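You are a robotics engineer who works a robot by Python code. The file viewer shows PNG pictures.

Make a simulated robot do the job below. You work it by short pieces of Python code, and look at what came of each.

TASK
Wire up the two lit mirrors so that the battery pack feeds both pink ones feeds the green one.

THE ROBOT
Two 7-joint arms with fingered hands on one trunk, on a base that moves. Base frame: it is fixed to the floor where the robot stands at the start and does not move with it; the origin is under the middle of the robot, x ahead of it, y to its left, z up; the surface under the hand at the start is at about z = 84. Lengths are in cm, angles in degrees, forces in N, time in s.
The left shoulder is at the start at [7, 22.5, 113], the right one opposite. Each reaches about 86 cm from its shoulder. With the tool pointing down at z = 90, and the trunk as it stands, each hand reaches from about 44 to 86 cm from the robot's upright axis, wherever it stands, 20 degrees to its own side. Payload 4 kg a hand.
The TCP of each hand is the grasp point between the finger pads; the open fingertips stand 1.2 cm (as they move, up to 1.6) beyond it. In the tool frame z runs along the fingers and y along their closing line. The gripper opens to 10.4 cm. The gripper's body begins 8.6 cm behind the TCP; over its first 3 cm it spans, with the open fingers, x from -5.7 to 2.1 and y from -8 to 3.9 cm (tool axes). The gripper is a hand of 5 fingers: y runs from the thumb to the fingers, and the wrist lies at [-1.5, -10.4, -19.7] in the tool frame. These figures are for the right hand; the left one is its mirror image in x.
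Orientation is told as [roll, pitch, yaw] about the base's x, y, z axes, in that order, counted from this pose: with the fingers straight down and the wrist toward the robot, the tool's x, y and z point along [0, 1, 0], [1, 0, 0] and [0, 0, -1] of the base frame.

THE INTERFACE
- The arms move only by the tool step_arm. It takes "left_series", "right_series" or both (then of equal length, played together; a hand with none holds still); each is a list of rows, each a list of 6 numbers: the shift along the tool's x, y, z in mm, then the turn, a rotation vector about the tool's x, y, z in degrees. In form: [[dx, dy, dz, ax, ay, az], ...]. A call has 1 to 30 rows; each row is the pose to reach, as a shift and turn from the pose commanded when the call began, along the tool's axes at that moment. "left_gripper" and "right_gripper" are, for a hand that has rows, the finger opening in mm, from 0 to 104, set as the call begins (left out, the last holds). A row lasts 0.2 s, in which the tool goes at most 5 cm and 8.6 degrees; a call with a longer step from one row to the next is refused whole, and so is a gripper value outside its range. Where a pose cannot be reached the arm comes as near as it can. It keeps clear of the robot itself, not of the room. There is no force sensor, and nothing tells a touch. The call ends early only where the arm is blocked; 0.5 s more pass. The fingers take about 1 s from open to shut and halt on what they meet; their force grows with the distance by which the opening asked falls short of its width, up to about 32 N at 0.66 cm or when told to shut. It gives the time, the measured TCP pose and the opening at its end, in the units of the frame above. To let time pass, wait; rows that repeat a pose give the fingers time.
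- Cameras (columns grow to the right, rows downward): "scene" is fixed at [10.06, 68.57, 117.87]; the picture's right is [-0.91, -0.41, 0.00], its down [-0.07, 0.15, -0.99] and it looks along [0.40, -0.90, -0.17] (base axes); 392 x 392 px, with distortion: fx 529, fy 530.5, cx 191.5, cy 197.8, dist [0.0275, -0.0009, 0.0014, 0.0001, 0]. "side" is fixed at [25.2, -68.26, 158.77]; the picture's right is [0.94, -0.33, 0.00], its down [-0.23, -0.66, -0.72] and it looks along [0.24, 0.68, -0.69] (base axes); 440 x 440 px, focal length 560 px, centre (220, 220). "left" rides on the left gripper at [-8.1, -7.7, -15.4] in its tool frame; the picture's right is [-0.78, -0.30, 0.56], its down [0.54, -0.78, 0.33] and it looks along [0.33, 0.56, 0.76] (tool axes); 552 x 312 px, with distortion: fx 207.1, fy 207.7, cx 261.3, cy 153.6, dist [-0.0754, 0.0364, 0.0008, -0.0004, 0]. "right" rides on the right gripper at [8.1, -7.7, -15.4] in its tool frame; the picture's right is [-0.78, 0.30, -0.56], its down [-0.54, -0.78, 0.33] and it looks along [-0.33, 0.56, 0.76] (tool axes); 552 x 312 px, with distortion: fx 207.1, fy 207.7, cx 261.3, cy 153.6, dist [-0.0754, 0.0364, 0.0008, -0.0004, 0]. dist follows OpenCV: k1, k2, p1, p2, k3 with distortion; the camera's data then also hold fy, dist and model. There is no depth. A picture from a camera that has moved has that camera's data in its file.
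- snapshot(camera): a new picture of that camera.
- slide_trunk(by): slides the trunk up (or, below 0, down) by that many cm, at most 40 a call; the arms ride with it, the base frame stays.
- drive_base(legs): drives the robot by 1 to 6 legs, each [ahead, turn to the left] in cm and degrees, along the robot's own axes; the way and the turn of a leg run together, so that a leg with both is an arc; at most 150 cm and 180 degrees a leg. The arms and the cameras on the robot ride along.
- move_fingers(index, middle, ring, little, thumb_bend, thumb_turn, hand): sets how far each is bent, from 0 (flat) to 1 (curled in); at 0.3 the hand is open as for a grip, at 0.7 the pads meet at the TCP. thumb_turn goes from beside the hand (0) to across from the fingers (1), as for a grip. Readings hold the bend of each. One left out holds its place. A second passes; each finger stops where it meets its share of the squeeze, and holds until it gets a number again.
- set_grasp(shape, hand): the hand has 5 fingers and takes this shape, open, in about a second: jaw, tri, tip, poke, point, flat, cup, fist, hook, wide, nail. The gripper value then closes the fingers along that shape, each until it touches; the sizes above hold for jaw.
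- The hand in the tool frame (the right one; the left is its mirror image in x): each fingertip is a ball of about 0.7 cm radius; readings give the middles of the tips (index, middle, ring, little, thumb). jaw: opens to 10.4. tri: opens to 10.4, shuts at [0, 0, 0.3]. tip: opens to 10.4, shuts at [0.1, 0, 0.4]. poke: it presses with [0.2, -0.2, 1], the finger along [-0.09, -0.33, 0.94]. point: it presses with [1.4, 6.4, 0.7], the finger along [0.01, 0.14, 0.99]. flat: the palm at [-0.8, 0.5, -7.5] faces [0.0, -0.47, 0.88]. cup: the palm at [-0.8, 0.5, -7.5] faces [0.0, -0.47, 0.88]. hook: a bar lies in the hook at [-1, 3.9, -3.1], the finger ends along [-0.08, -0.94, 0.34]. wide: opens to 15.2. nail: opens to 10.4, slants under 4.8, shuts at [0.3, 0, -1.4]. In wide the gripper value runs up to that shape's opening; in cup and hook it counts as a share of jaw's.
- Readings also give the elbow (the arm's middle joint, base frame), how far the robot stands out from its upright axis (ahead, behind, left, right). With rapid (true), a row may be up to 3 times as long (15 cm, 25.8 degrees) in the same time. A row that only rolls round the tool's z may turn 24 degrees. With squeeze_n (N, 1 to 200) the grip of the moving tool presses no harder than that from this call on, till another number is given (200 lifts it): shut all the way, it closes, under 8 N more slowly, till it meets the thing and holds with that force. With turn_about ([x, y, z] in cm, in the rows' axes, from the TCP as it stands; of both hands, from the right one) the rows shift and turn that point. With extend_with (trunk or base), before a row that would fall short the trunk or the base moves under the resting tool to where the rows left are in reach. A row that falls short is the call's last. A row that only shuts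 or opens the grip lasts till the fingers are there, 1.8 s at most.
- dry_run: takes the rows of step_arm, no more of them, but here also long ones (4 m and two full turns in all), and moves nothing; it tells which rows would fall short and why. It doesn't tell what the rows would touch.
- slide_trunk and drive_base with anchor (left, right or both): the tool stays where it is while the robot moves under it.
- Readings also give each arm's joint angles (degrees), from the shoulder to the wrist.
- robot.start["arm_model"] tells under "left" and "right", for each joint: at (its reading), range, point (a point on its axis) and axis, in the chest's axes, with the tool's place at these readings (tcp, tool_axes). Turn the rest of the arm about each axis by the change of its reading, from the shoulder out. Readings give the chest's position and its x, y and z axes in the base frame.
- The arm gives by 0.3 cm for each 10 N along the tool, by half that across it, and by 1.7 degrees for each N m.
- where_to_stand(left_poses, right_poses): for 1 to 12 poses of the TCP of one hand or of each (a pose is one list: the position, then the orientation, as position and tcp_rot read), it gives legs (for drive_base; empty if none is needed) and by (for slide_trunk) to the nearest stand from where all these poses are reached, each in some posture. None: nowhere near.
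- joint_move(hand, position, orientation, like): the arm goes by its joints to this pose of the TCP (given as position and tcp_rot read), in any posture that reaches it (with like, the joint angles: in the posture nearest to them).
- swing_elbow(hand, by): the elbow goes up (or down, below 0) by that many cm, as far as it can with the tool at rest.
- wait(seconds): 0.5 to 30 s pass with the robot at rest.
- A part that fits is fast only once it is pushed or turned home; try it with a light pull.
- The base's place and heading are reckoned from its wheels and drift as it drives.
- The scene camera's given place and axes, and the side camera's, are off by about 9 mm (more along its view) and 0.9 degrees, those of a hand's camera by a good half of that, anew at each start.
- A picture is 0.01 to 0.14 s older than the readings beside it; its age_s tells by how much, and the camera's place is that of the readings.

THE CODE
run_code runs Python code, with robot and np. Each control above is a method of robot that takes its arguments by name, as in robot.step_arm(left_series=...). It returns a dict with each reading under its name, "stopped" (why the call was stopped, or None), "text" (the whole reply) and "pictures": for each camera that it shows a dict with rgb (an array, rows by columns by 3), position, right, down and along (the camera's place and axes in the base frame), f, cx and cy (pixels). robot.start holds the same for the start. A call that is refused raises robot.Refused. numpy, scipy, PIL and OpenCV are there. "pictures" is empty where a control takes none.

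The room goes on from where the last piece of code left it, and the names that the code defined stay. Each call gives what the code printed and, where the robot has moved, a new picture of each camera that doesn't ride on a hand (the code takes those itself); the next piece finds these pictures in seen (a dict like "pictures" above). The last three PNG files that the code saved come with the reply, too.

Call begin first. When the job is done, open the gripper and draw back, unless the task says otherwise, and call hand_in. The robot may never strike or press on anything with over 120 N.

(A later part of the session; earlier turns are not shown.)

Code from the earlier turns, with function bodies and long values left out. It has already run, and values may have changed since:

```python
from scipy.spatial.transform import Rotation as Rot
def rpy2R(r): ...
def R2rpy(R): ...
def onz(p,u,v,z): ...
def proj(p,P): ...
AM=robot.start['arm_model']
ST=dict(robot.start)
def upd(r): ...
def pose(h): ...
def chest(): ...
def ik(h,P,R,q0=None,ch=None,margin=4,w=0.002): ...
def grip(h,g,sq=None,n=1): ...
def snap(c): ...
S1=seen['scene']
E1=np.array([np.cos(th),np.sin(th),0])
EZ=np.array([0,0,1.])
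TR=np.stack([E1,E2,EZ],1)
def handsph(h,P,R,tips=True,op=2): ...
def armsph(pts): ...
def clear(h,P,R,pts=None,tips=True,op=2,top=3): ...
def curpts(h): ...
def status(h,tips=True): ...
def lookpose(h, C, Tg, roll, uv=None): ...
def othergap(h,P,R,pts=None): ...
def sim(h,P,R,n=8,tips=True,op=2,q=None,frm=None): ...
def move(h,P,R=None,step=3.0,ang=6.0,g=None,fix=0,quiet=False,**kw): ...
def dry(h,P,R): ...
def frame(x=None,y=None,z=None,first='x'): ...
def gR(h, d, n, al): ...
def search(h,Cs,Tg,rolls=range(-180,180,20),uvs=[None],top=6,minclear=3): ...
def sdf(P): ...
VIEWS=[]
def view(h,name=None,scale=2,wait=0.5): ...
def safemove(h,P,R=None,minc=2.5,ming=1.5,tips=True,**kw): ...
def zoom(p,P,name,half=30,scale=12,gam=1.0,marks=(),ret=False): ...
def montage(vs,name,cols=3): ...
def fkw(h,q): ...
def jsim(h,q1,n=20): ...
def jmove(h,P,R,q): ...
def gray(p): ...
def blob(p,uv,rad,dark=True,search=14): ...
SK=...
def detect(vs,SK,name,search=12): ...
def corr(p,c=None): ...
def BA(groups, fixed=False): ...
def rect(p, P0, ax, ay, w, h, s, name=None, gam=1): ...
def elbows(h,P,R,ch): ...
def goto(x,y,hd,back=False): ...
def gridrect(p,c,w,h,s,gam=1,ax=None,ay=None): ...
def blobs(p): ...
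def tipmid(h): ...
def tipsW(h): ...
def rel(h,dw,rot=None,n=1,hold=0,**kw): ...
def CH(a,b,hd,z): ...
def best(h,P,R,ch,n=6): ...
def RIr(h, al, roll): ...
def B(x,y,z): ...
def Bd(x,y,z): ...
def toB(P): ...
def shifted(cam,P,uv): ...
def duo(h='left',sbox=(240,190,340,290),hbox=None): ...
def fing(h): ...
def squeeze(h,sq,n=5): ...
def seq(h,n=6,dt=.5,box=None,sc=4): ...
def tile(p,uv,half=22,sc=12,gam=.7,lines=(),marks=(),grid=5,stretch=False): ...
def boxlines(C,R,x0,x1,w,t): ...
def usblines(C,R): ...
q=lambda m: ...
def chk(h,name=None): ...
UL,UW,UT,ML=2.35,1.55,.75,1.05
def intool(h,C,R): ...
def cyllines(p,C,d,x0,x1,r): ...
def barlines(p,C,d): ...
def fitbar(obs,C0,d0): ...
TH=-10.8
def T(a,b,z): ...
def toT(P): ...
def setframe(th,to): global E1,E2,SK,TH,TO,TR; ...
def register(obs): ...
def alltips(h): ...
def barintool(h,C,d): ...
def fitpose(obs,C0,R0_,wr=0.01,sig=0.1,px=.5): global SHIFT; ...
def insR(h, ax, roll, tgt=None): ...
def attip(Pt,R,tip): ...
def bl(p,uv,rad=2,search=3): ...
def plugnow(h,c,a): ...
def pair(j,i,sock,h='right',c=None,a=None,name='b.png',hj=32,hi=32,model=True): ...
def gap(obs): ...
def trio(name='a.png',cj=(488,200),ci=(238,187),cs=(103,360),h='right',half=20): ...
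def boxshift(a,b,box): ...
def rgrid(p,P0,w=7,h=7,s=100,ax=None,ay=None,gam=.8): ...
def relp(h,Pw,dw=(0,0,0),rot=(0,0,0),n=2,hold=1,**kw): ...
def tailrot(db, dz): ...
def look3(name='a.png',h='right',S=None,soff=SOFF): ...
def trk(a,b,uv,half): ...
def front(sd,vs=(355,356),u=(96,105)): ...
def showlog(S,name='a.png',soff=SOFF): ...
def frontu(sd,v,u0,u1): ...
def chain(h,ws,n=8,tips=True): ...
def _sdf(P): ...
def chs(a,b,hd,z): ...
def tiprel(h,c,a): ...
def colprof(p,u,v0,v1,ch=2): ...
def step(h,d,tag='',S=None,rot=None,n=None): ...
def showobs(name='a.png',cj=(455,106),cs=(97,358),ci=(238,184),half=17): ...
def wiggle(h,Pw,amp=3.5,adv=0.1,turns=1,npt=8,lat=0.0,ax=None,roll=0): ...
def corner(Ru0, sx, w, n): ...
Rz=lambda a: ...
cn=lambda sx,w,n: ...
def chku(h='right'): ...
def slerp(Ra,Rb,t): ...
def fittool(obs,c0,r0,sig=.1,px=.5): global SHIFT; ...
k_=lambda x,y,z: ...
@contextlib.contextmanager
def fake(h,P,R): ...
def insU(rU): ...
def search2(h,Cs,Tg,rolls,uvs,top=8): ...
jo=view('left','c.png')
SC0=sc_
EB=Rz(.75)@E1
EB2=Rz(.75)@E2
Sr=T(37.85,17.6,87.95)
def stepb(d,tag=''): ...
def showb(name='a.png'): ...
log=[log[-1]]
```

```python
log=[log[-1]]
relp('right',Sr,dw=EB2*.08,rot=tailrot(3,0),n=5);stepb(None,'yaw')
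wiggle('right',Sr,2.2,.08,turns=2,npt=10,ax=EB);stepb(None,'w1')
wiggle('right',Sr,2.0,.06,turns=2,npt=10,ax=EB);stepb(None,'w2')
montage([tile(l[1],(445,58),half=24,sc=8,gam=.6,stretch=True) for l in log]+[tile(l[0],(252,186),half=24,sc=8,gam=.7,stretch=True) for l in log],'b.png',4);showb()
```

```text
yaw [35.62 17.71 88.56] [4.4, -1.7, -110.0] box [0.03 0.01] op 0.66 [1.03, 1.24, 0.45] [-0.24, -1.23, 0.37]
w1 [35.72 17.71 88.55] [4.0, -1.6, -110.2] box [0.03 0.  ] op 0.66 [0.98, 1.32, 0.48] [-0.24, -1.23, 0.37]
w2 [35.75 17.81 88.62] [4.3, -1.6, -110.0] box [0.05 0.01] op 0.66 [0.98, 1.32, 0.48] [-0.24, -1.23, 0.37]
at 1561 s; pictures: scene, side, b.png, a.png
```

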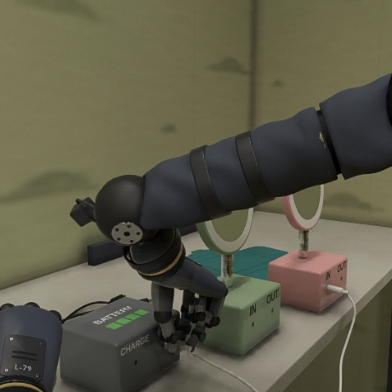

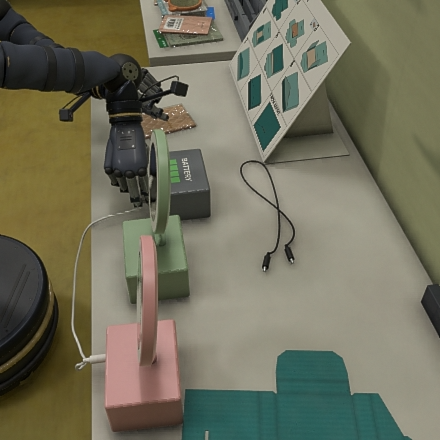

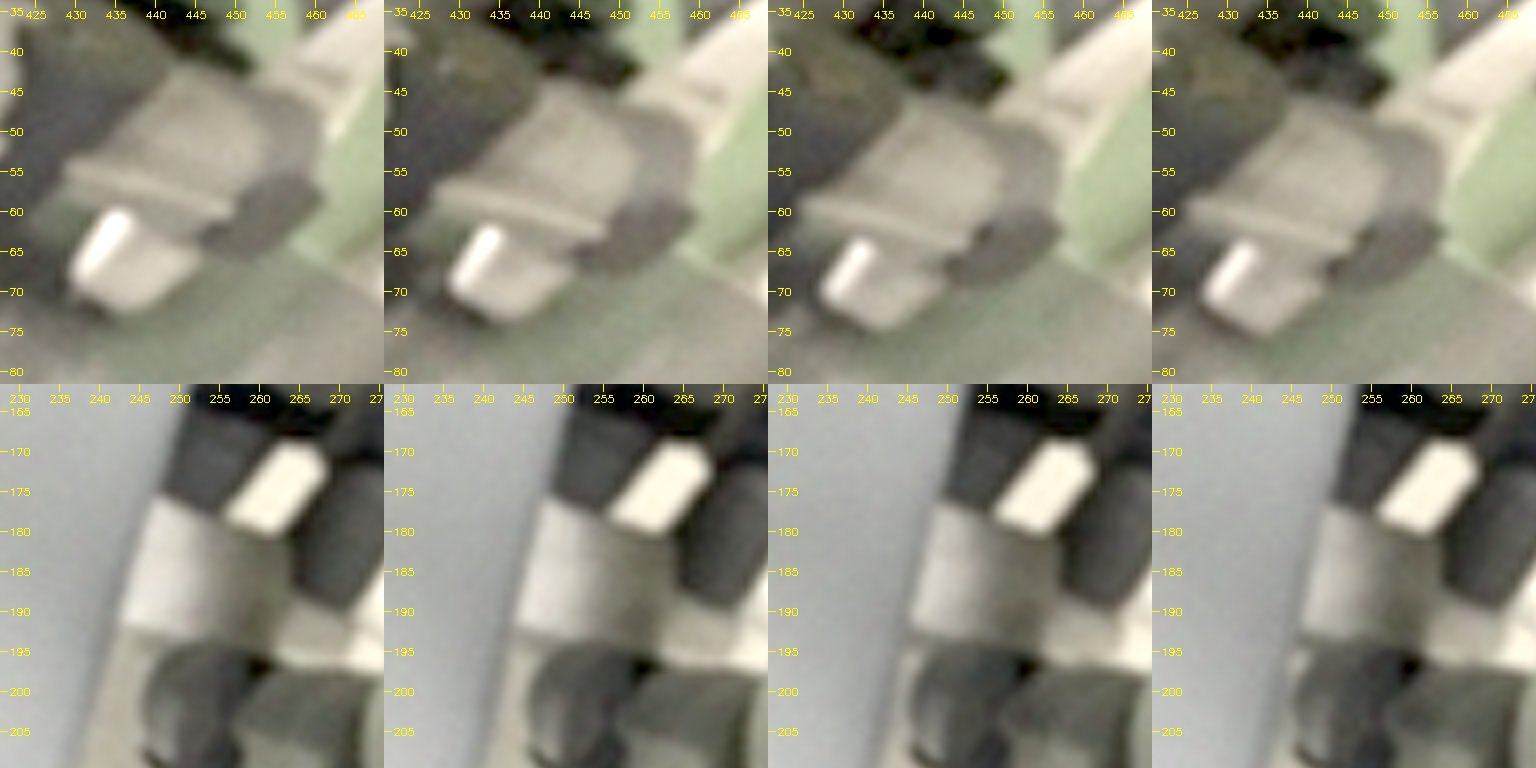

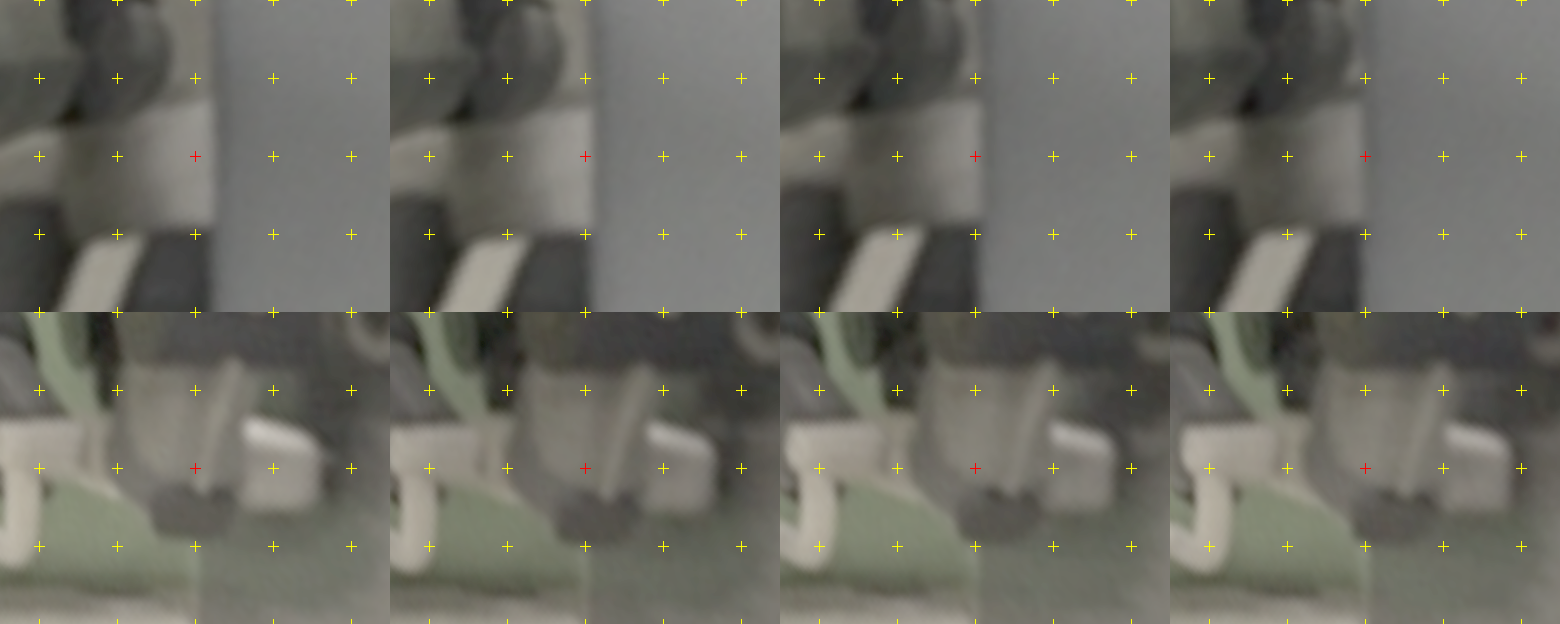

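```python
log=[log[-1]]
wiggle('right',Sr,2.0,.1,turns=2,npt=10,ax=EB);stepb(None,'w1')
wiggle('right',Sr,1.5,.05,turns=2,npt=10,ax=EB);stepb(None,'w2')
montage([tile(l[1],(445,58),half=24,sc=8,gam=.6,stretch=True) for l in log]+[tile(l[0],(252,186),half=24,sc=8,gam=.7,stretch=True) for l in log],'b.png',3);showb()
print([trk(jo,l[1],(409,108),6) for l in log])
```

```text
w1 [35.89 17.78 88.57] [4.2, -1.6, -110.1] box [ 0.06 -0.  ] op 0.66 [0.98, 1.32, 0.48] [-0.24, -1.23, 0.37]
w2 [35.91 17.81 88.55] [4.0, -1.4, -109.9] box [0.03 0.01] op 0.65 [0.98, 1.32, 0.48] [-0.24, -1.23, 0.37]
[array([-0.5 ,  0.94]), array([-0.02,  0.63]), array([-0.1 ,  0.44])]
at 1571 s; pictures: scene, side, b.png, a.png
```

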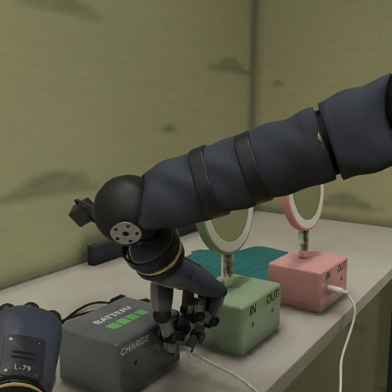

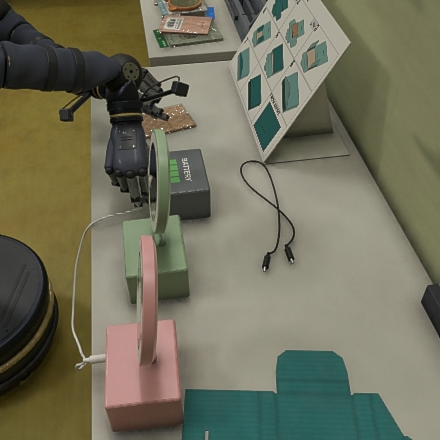

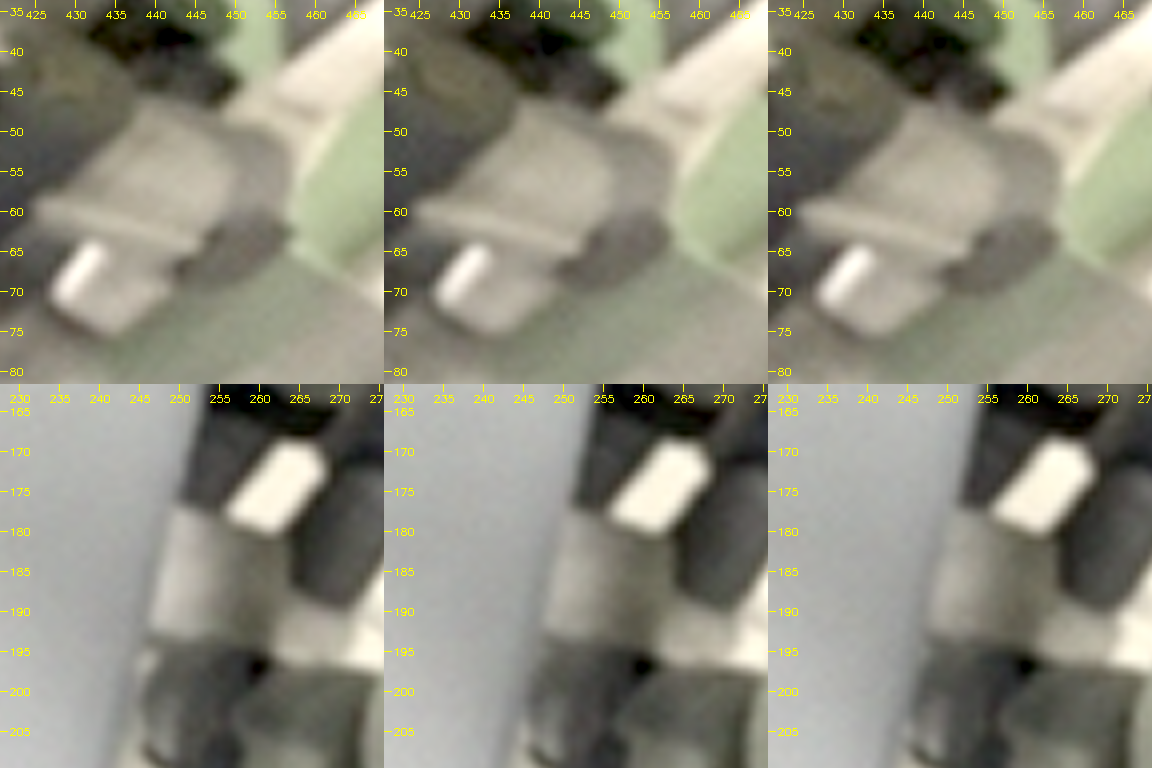

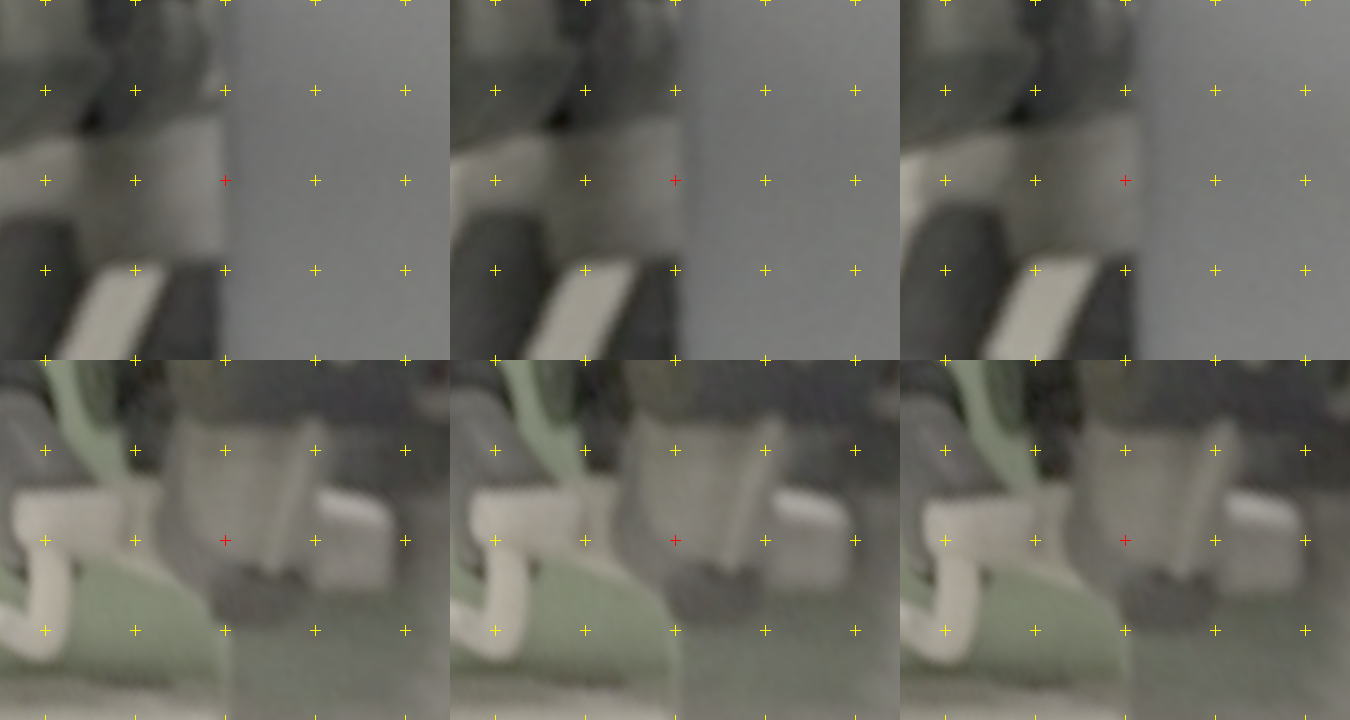

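```python
rel('right',-EB*.35,n=2,hold=1)
for g in (14,22,34): grip('right',g,n=2)
rel('right',-EB*.5+EZ*3,n=6);rel('right',-EB*7+EZ*4,n=8,hold=1)
i=view('right','c.png');j=view('left',wait=0);sc_=snap('scene');status('right')
Rs_=frame(x=EB,z=-EZ);Cs_=Sr-EB*UL/2
montage([tile(j,(447,58),half=26,sc=10,gam=.6,stretch=True),tile(i,proj(corr(i),Cs_)[0],half=26,sc=10,gam=.6,stretch=True),tile(sc_,(175,346),half=26,sc=10,gam=.6,stretch=True)],'a.png',3)
montage([rgrid(i,T(36.5,17.5,87.95),7,4,110,gam=.6),rgrid(j,T(36.5,17.5,87.95),7,4,110,ax=E1,ay=-EZ,gam=.5)],'b.png',2)
```

```text
right P [28.1   9.58 95.56] T [28.17 17.9  95.5 ] rpy [4.3, -1.5, -109.9] op 3.42 q [77.4, 26.6, -96.5, 80.0, 52.6, -103.0, 139.9] elb [1.93, 8.03, 122.36] [(7.6, 'gbox', 'itip'), (7.6, 'gdisc', 'kn1'), (9.0, 'bbox', 'ttip')]
at 1579 s; pictures: scene, side, c.png, a.png, b.png
```

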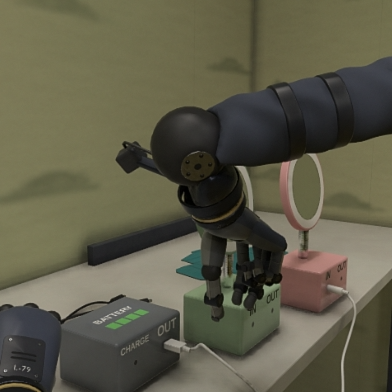

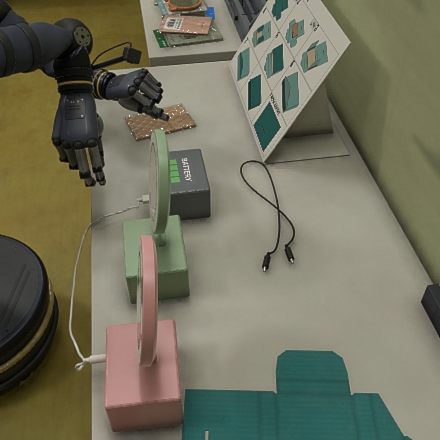

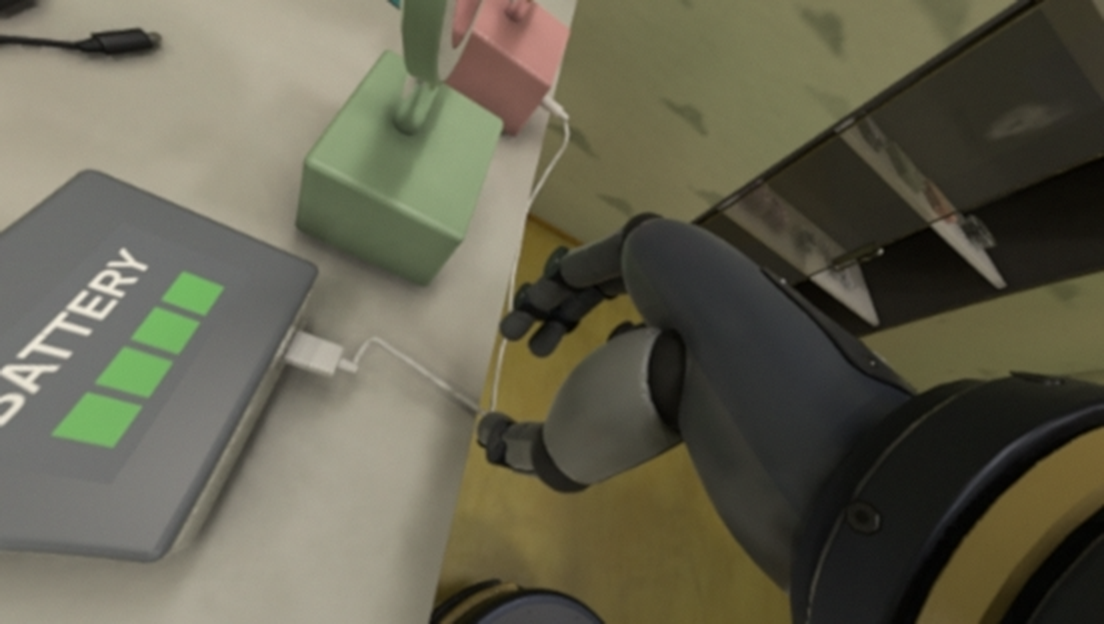

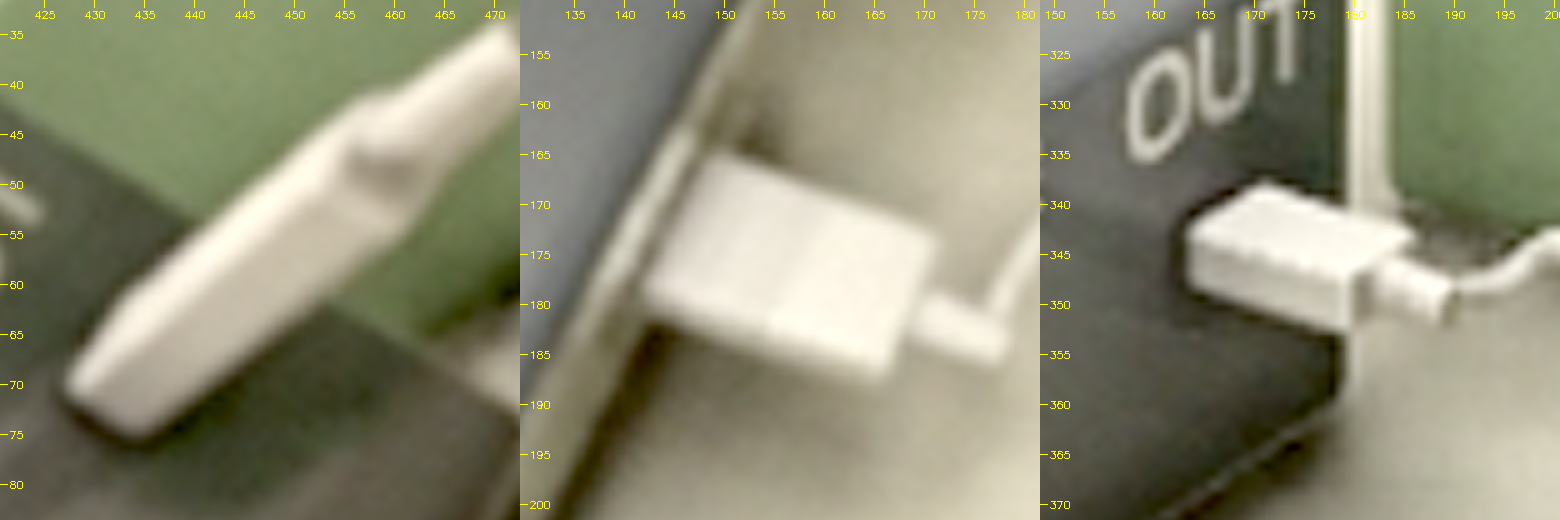

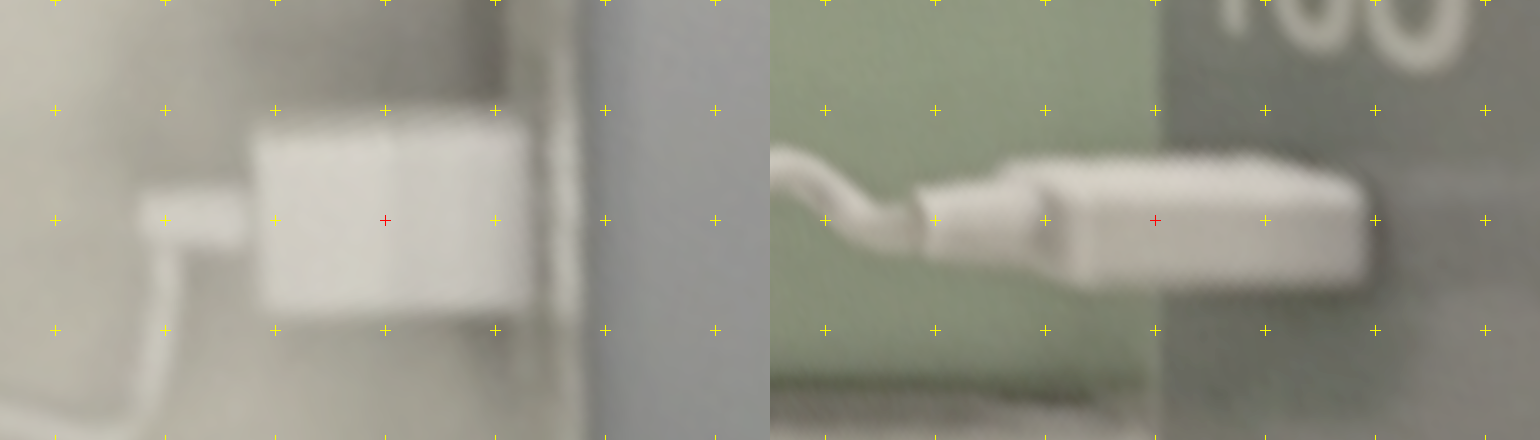

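```python
Pn,Rn=pose('right');Cc=corr(i)['position'];print(toT(Cc))
P_=Pn+E1*(37.9-toT(Cc)[0])-EZ*2.5
safemove('right',P_,Rn,step=1,minc=2);i2=view('right');print(toT(corr(i2)['position']))
ims=[snap('scene') for k in range(1)]
montage([rgrid(i2,T(37.5,17.5,88.3),4,4,130,gam=.7),tile(i2,proj(corr(i2),Sr)[0],half=20,sc=13,gam=.7,stretch=True)],'a.png',2)
montage([tile(S1,(170,344),half=13,sc=20,gam=.6,stretch=True),tile(SC0,(170,344),half=13,sc=20,gam=.6,stretch=True),tile(ims[0],(170,344),half=13,sc=20,gam=.8,stretch=True)],'b.png',3)
```

```text
[ 35.55  25.16 111.01]
moved right err 0.18 0.1
[ 37.85  25.1  108.66]
at 1581 s; pictures: scene, side, a.png, b.png
```

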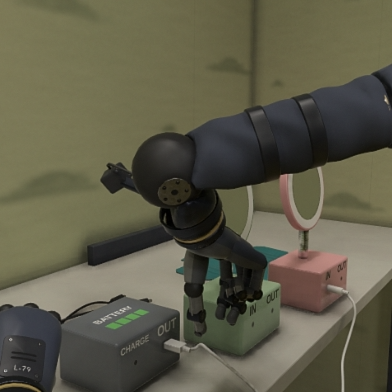

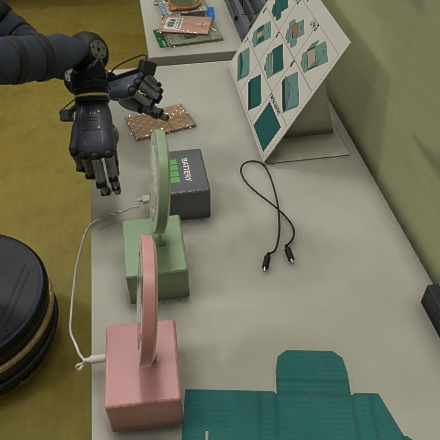

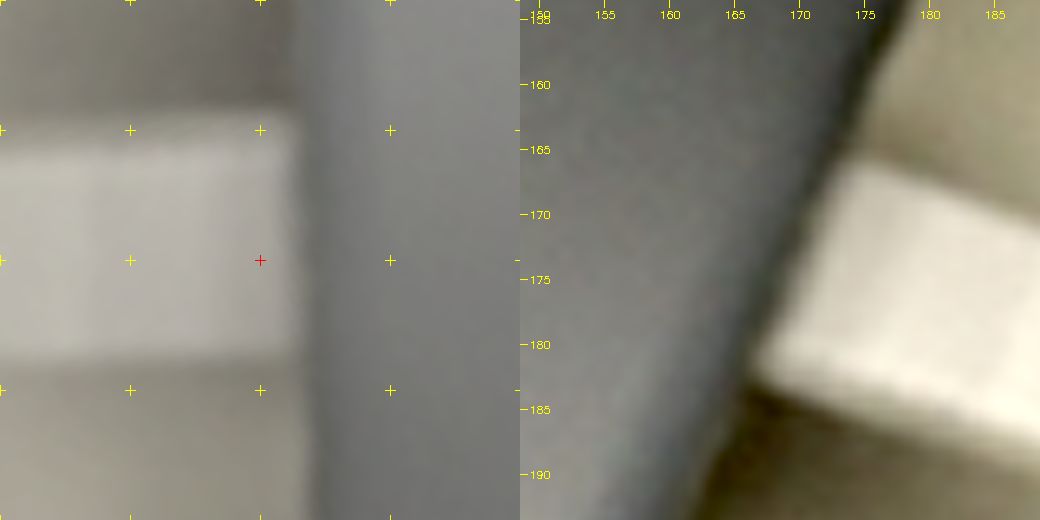

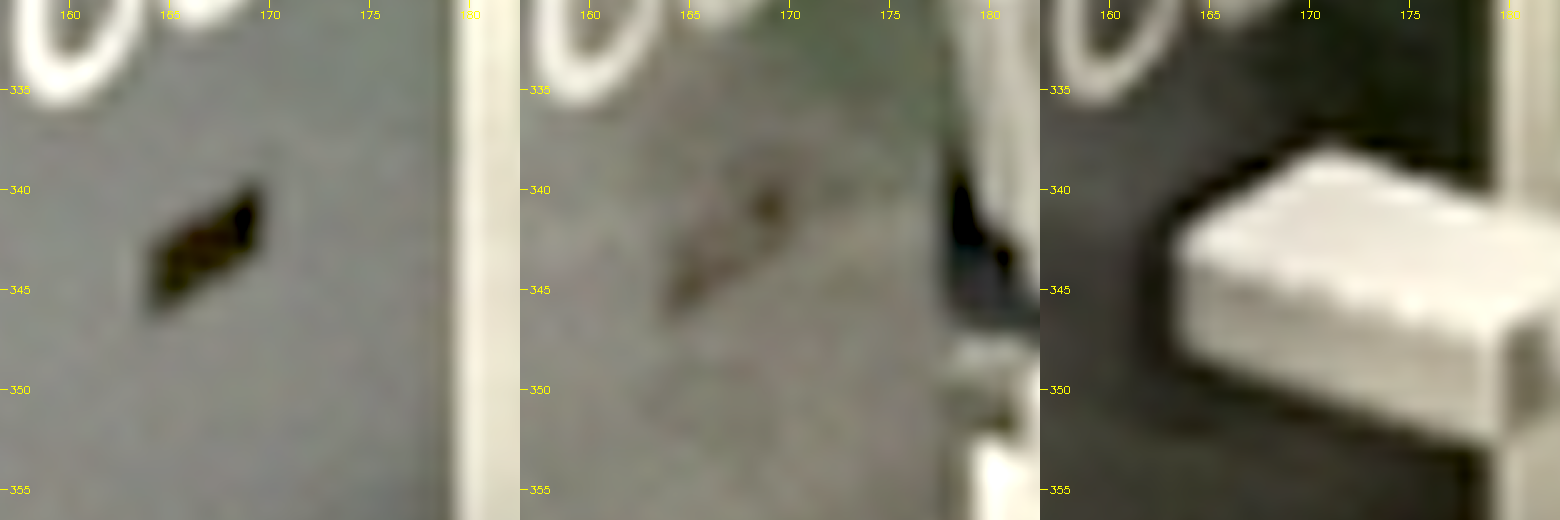

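```python
safemove('right',T(24,19,102),Rn,step=2);safemove('right',T(16,12,108),Rz(40)@Rn)
pl,rl=pose('left');safemove('left',T(38,38,102),rl)
o=search('left',[T(42,26,122),T(40,30,118),T(46,28,125)],T(57,2,84.5),rolls=range(-60,61,30),uvs=[(330,60),(420,100),(400,230)],top=6,minclear=4)
```

```text
moved right err 0.28 0.3
moved right err 0.2 0.2
moved left err 0.16 0.1
69 [ 42.37  18.66 118.06] (400, 230) -30 [ 54.11  13.9  103.64] [-41.18 -15.51  -3.5 ] {'err': np.float64(0.0), 'worst': (10.7, 'bbox', 'ttip', np.float64(0.8)), 'og': 15.0, 'q': array([  55.,  -18.,  -11.,   38.,  163.,   31., -118.]), 'elb': array([ 20.,  52., 113.])} (12.0, 'bbox', 'ttip') 71
69 [ 43.41  14.31 122.06] (400, 230) -30 [ 54.59  11.51 106.72] [-34.21 -12.72  -4.46] {'err': np.float64(0.09), 'worst': (12.1, 'bbox', 'ttip', np.float64(0.4)), 'og': 13.1, 'q': array([  76.,  -22.,  -15.,    8.,  163.,   29., -109.]), 'elb': array([ 22.,  48., 124.])} (15.3, 'bbox', 'ttip') 71
91 [ 47.76  15.35 125.06] (400, 230) -60 [ 54.3   14.26 107.05] [-35.49   4.85  11.04] {'err': np.float64(0.14), 'worst': (12.8, 'bbox', 'ttip', np.float64(0.4)), 'og': 12.8, 'q': array([ 79., -22.,  -7.,   8., 163.,  46., -98.]), 'elb': array([ 23.,  49., 126.])} (15.5, 'bbox', 'ttip') 93
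92 [ 42.37  18.66 118.06] (400, 230) -60 [ 49.92  15.75 100.66] [-45.     4.99  18.55] {'err': np.float64(0.0), 'worst': (8.6, 'bbox', 'ttip', np.float64(1.0)), 'og': 13.0, 'q': array([ 50., -20., -19.,  48., 156.,  54., -84.]), 'elb': array([ 18.,  52., 111.])} (8.6, 'bbox', 'ttip') 98
96 [ 43.41  14.31 122.06] (400, 230) -60 [ 50.26  13.63 104.15] [-37.66   4.89  19.92] {'err': np.float64(0.0), 'worst': (10.9, 'bbox', 'ttip', np.float64(0.6)), 'og': 10.9, 'q': array([ 64., -22., -24.,  31., 163.,  59., -81.]), 'elb': array([ 20.,  49., 118.])} (12.0, 'bbox', 'ttip') 98
1025 [ 43.41  14.31 122.06] (400, 230) 30 [ 56.19   3.19 113.05] [ -3.33 -33.71 -66.58] {'err': np.float64(6.91), 'worst': (13.1, 'bbox', 'ttip', np.float64(0.2)), 'og': 15.2, 'q': array([  85.,  -17., -106.,    7.,  159.,  -18.,  -57.]), 'elb': array([ 24.,  49., 126.])} (15.7, 'stand', 'little') 35
at 1586 s; pictures: scene, side
```

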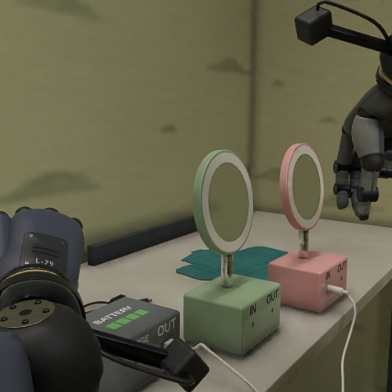

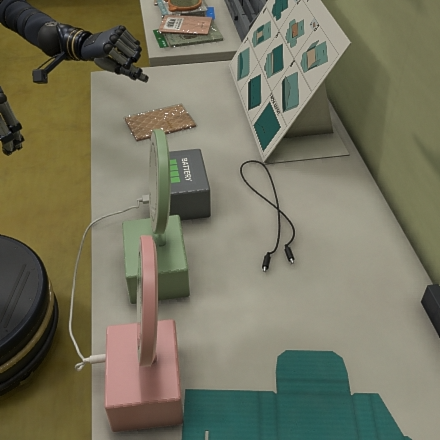

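```python
sd=snap('side')
montage([tile(sd,(278,258),half=24,sc=12,gam=.7),tile(i,(48,24),half=48,sc=6,gam=.7)],'a.png',2)
ic=corr(i)
a1,b1=onz(ic,48,21.5,84.65),onz(ic,73,20,84.65);print(toT(a1),toT(b1))
for uv in [(267.5,257),(264.5,269),(287,247),(291.5,260)]: print(toT(onz(sd,*uv,84.65)))
print('ref pIN rear shoulder',toT(onz(sd,89.8,358.8,88.05)),'usb rear',toT(onz(sd,142.5,199.5,88.05)))
```

```text
[56.48  2.86 84.59] [55.29  0.56 84.59]
[58.78  7.42 84.59]
[57.78  4.68 84.59]
[62.72  9.45 84.59]
[62.9   6.25 84.59]
ref pIN rear shoulder [ 29.14 -12.46  87.99] usb rear [37.02 21.41 87.99]
at 1586 s; pictures: a.png
```

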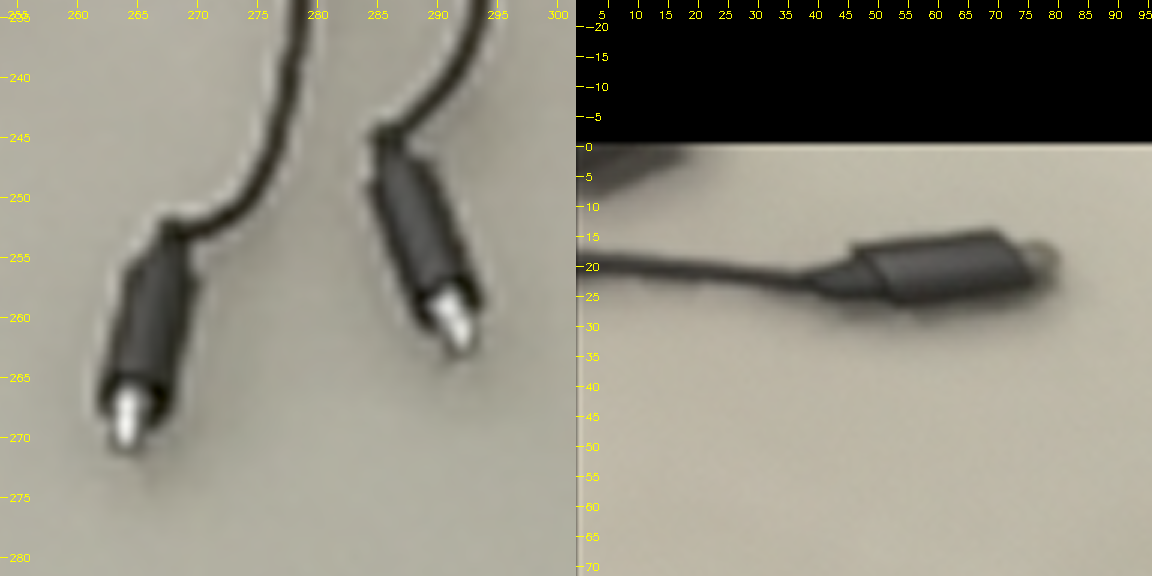

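```python
d2=TR@np.array([.05,-1,0]);d2/=np.linalg.norm(d2);K2=T(60.4,3.6,84.62)
RgK=gR('left',d2,-EZ,5);GK=K2-d2*.6+EZ*.5
def ikfam(h,P,R,ch):
    rg=np.array(AM[h]['range']);out=[]
    for q3 in (-30,-60,-90,-110,-130):
      for sd_ in ([70,40,q3,80,40,-80,40],[70,40,q3,80,90,-60,-20]):
        q,e,pts=ik(h,P,R,sd_,ch,margin=3,w=.004)
        if e<.15: out.append((clear(h,P,R,pts,False)[0:2],round(min((q-rg[:,0]).min(),(rg[:,1]-q).min())),q.round().astype(int).tolist(),toT(pts[3]).round().tolist(),armclear(pts)))
    return sorted(out,key=lambda o:-o[4][0])
def armclear(pts):
    C,r,nm=armsph(pts);return min((round(float((d-r).min()),1),k,nm[(d-r).argmin()]) for k,d in sdf(C).items())
print(clear('left',GK,RgK,None,False))
for (a,b,hd) in [(-10,20,-15),(-5,20,-20),(-5,10,-10),(-5,0,-5),(-5,30,-35),(0,20,-25),(-10,5,-15)]:
    for z in (128,138):
        o=ikfam('left',GK,RgK,chs(a,b,hd,z));print(a,b,hd,z,o[0][1:] if o else None)
```

```text
[(2.8, 'table', 'ring'), (6.8, 'gdisc', 'wrist'), (8.3, 'bbox', 'flange')]
-10 20 -15 128 (21, [72, -2, -106, 35, 52, -48, 81], [32.0, 29.0, 117.0], (1.8, 'gdisc', 'fore'))
-10 20 -15 138 None
-5 20 -20 128 (37, [69, 14, -98, 63, 36, -62, 95], [40.0, 34.0, 116.0], (4.8, 'gdisc', 'fore'))
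-5 20 -20 138 (26, [63, 3, -111, 41, 40, -45, 99], [37.0, 29.0, 122.0], (3.7, 'gdisc', 'fore'))
-5 10 -10 128 (39, [68, 16, -97, 68, 35, -58, 89], [36.0, 33.0, 116.0], (3.9, 'gdisc', 'fore'))
-5 10 -10 138 (30, [60, 7, -102, 47, 32, -44, 91], [34.0, 28.0, 121.0], (2.6, 'gdisc', 'fore'))
-5 0 -5 128 (47, [68, 24, -97, 74, 35, -53, 83], [33.0, 31.0, 116.0], (2.6, 'gdisc', 'fore'))
-5 0 -5 138 (38, [59, 15, -100, 55, 30, -41, 85], [32.0, 26.0, 121.0], (1.6, 'gdisc', 'fore'))
-5 30 -35 128 (42, [69, 19, -98, 61, 39, -65, 102], [43.0, 35.0, 117.0], (5.7, 'gdisc', 'fore'))
-5 30 -35 138 (31, [61, 8, -104, 38, 39, -50, 102], [39.0, 30.0, 122.0], (4.5, 'gdisc', 'fore'))
0 20 -25 128 (44, [66, 24, -96, 81, 30, -71, 104], [46.0, 36.0, 115.0], (6.4, 'gdisc', 'fore'))
0 20 -25 138 (40, [58, 17, -100, 63, 25, -59, 108], [44.0, 33.0, 121.0], (5.7, 'gdisc', 'fore'))
-10 5 -15 128 (49, [69, 27, -98, 67, 39, -51, 84], [33.0, 30.0, 117.0], (2.5, 'gdisc', 'fore'))
-10 5 -15 138 (40, [61, 17, -101, 46, 37, -38, 85], [31.0, 25.0, 122.0], (1.3, 'gdisc', 'fore'))
at 1586 s; pictures: none, as the robot has not moved
```

```python
v=VIEWS[[k for k,v in enumerate(VIEWS) if v['hand']=='right' and abs(v['P'][0]-8.14)<.3 and abs(v['P'][2]-36.06)<.3][0]]
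for uv in [(388,124),(243,28),(460,188)]: print(toT(onz(corr(v),*uv,0)))
v=[v for v in VIEWS if v['hand']=='right' and abs(v['P'][0]-16.33)<.1 and abs(v['P'][1]+21.42)<.1][0]
for uv in [(401.5,73),(255,111),(270,100),(390,75),(505,50)]: print(toT(onz(corr(v),*uv,0)))
aL=np.array([-.76,-.03,.65]);cL=np.array([-.37,.14,.19]);tipL=cL+aL*2.25
RIo=insR('left',aL,12);PIo=attip(SK['pOUT']+E1*.9,RIo,tipL)
for (a,b,hd) in [(-37,-52,4),(-37,-44,0),(-37,-36,0),(-37,-36,-10),(-40,-30,-10),(-35,-25,-15)]:
    print(a,b,hd,best('left',PIo,RIo,chs(a,b,hd,129)))
```

```text
[-59.21 -94.65  -0.06]
[ 31.98 -85.77  -0.06]
[-124.86  -87.21   -0.06]
[-55.77 -93.09  -0.06]
[ 35.15 -85.74  -0.06]
[ 24.93 -91.72  -0.06]
[-49.04 -93.22  -0.06]
[-110.42  -94.05   -0.06]
-37 -52 4 (25, [36, 27, -50, 81, 0, -81, 147], [-14.0, -14.0, 106.0])
-37 -44 0 (22, [34, 22, -49, 83, -5, -88, 150], [-11.0, -11.0, 104.0])
-37 -36 0 (15, [40, 13, -58, 77, -4, -93, 157], [-8.0, -8.0, 105.0])
-37 -36 -10 (14, [16, -9, -5, 88, -44, -80, 123], [-16.0, -22.0, 98.0])
-40 -30 -10 (11, [24, -12, -9, 74, -47, -81, 131], [-16.0, -19.0, 100.0])
-35 -25 -15 (12, [69, 22, -106, 84, 38, -95, -160], [8.0, -3.0, 117.0])
at 1586 s; pictures: none, as the robot has not moved
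```

```python
hd=ST['robot x, y, heading'][2]
RLd=Rz(hd-TH+32)@RgK;print(R2rpy(RLd),hd)
RRd=rpy2R([15,-25,hd+10])
chain('left',[(B(46,20,-2),RLd)]);chain('right',[(B(40,-32,-8),RRd)])
def drivecheck(a,b,hdT,dz=0):
    c0,C0=chest();h0=ST['robot x, y, heading'][2];Q=T(a,b,0);an=np.degrees(np.arctan2(Q[1]-c0[1],Q[0]-c0[0]));return c0,C0,h0,Q,an
def pathclear(states):
    c0,C0=chest();S_=[]
    for h in ('left','right'):
        C,r,nm=handsph(h,*pose(h),True,ST[h+'_opening']);a,b,c=armsph(curpts(h));S_.append(((np.vstack([C,a])-c0)@C0,np.r_[r,b],[h[0]+':'+n for n in nm+c]))
    L=np.vstack([s[0] for s in S_]);r=np.r_[S_[0][1],S_[1][1]];nm=S_[0][2]+S_[1][2];w=(99,)
    for x,y,hh in states:
        W_=L@Rz(hh).T+np.array([x,y,c0[2]])
        for k,d in sdf(W_).items():
            d=d-r
            if d.min()<w[0]: w=(round(float(d.min()),1),k,nm[d.argmin()],toT([x,y,0])[:2].round(),round(hh-TH))
    return w
def legstates(legs):
    x,y,hh=ST['robot x, y, heading'];out=[(x,y,hh)]
    for d,t in legs:
        n=int(max(abs(d)/3,abs(t)/4))+1
        for k in range(n):
            hm=np.radians(hh+t/n/2);x+=d/n*np.cos(hm);y+=d/n*np.sin(hm);hh+=t/n;out.append((x,y,hh))
    return out
def legsto(a,b,hdT,back=False):
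    x0,y0,h0=ST['robot x, y, heading'];Q=T(a,b,0);d=np.hypot(Q[0]-x0,Q[1]-y0);an=np.degrees(np.arctan2(Q[1]-y0,Q[0]-x0))
    if back: an=an-180 if an>0 else an+180;d=-d
    return [l for l in [[0,float(an-h0)],[float(d),0],[0,float(hdT+TH-an)]] if abs(l[0])+abs(l[1])>.5]
safemove('left',B(46,20,-2),RLd);safemove('right',B(40,-32,-8),RRd)
upd(robot.slide_trunk(by=6));status('left');status('right')
legs=legsto(-4,27,-32);print(legs,pathclear(legstates(legs)))
```

```text
[-5.    0.    8.06] -26.8
  left [ 25.  62. 128.] [-5.  0.  8.] 87 err 11.01 (18.5, 'bbox', 'ttip') og 16.7 [  43.  -22.   -4.  126.  130.  114. -171.] [  7.  56. 109.]
  right [  7.  13. 122.] [ 15. -25. -17.] 61 err 0.03 (17.9, 'gdisc', 'index') og 25.9 [113. 113. -96. 140.  90. -43.  22.] [-40.   2. 125.]
NOT MOVED {'err': np.float64(11.01), 'worst': (18.6, 'bbox', 'ttip', np.float64(0.12)), 'og': 16.7, 'q': array([  43.,  -22.,   -4.,  126.,  130.,  114., -171.]), 'elb': array([ 16.,  52., 109.])}
moved right err 0.38 0.1
left P [ 42.27  26.97 108.08] T [ 38.    38.06 108.02] rpy [31.0, -53.8, -75.7] op 0.0 q [28.1, 18.8, -50.9, 92.4, 126.2, 24.1, -113.0] elb [19.9, 74.22, 108.59] [(18.8, 'bbox', 'ttip'), (20.8, 'table', 'wrist'), (26.2, 'gdisc', 'index')]
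right P [  6.3   9.7 127.4] T [  6.92  13.05 127.34] rpy [15.1, -24.8, -16.8] op 3.42 q [112.6, 112.9, -96.5, 139.2, 89.9, -42.8, 21.2] elb [-41.91, 10.02, 131.3] [(30.7, 'gdisc', 'itip'), (37.2, 'pdisc', 'little'), (41.1, 'gstem', 'itip')]
[[0, -38.208857916772885], [33.60954998869493, 0], [0, 19.825116260115642]] (-6.1, 'gdisc', 'l:wrist', array([-4., 27.]), -40)
at 1590 s; pictures: scene, side
```

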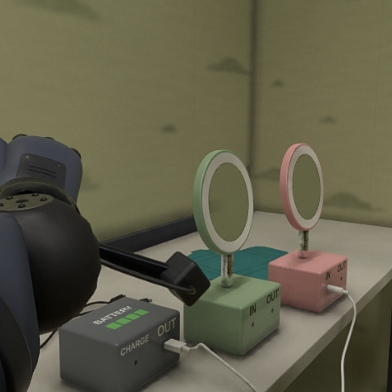

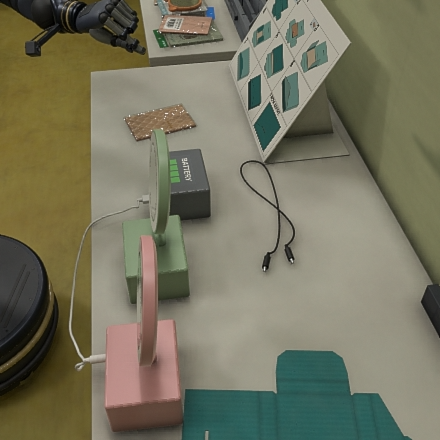

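```python
pl,rl=pose('left');safemove('left',B(52,18,-8),rl);status('left')
Pt=B(54,16,-4);Rt_=Rz(hd+12-R2rpy(RLd)[2])@RLd@Rot.from_euler('x',0,degrees=True).as_matrix()
Rt_=Rot.from_rotvec(Bd(0,-20,0),degrees=True).as_matrix()@Rt_
q,e,pts=ik('left',Pt,Rt_,[85,50,-90,100,45,-90,100]);print(q.round(),e,jsim('left',q),toT(Pt))
```

```text
moved left err 0.1 0.0
left P [ 39.51  49.06 127.72] T [ 30.28  58.94 127.66] rpy [31.0, -53.8, -75.7] op 0.0 q [35.1, 72.1, -45.3, 139.0, 163.2, 35.1, -110.3] elb [21.99, 97.64, 127.26] [(41.6, 'table', 'wrist'), (47.0, 'stand', 'ttip'), (47.7, 'bbox', 'ttip')]
[100.  50. -80. 127.  50. -90.  88.] 0.000259827403385931 ((39.7, 'table', 'ttip', np.float64(0.74)), 30.7) [ 31.73  56.47 132.02]
at 1593 s; pictures: scene, side
```

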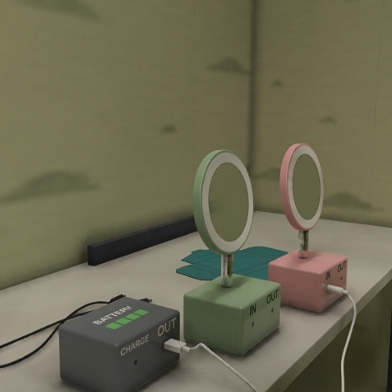

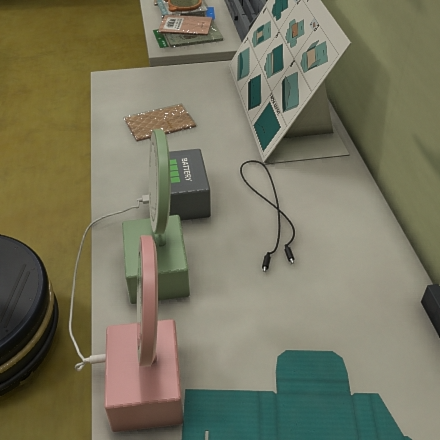

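```python
jmove('left',Pt,Rt_,q)
upd(robot.set_grasp(shape='tri',hand='left'));grip('left',30)
legs=legsto(-4,27,-32);w=pathclear(legstates(legs));print(legs,w)
if w[0]>6:
    upd(robot.drive_base(legs=legs));upd(robot.wait(seconds=1));print(ST['robot x, y, heading'],toT(ST['chest position']));status('left');status('right')
j=view('left','a.png');i=view('right','b.png',wait=0)
```

```text
left P [ 40.4   46.36 132.14] T [ 31.76  56.52 132.08] rpy [-9.2, -19.7, -14.2] op 0.0 q [95.9, 49.1, -75.1, 126.6, 48.2, -91.5, 85.9] elb [32.18, 84.35, 139.08] [(46.8, 'table', 'ttip'), (47.7, 'stand', 'itip'), (49.5, 'bbox', 'ttip')]
[[0, -38.208857916772885], [33.60954998869493, 0], [0, 19.825116260115642]] (17.6, 'gdisc', 'l:ttip', array([-9., 34.]), -52)
[-0.72, 25.5, -45.4] [ -3.22  26.77 136.3 ]
left P [ 48.76  -1.94 132.09] T [ 50.92  11.4  132.03] rpy [-9.2, -19.5, -32.6] op 2.96 q [95.8, 49.0, -75.0, 126.7, 48.2, -92.1, 86.1] elb [53.24, 36.52, 139.23] [(22.3, 'gdisc', 'ttip'), (30.2, 'stand', 'itip'), (30.2, 'wall', 'little')]
right P [  4.74 -25.8  127.47] T [ 13.5  -21.87 127.41] rpy [15.4, -25.0, -35.5] op 3.42 q [113.5, 113.5, -98.8, 139.6, 88.8, -41.8, 21.0] elb [-40.85, -10.05, 131.6] [(22.0, 'pdisc', 'itip'), (32.0, 'gdisc', 'itip'), (34.7, 'pstem', 'itip')]
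at 1607 s; pictures: scene, side, a.png, b.png
```

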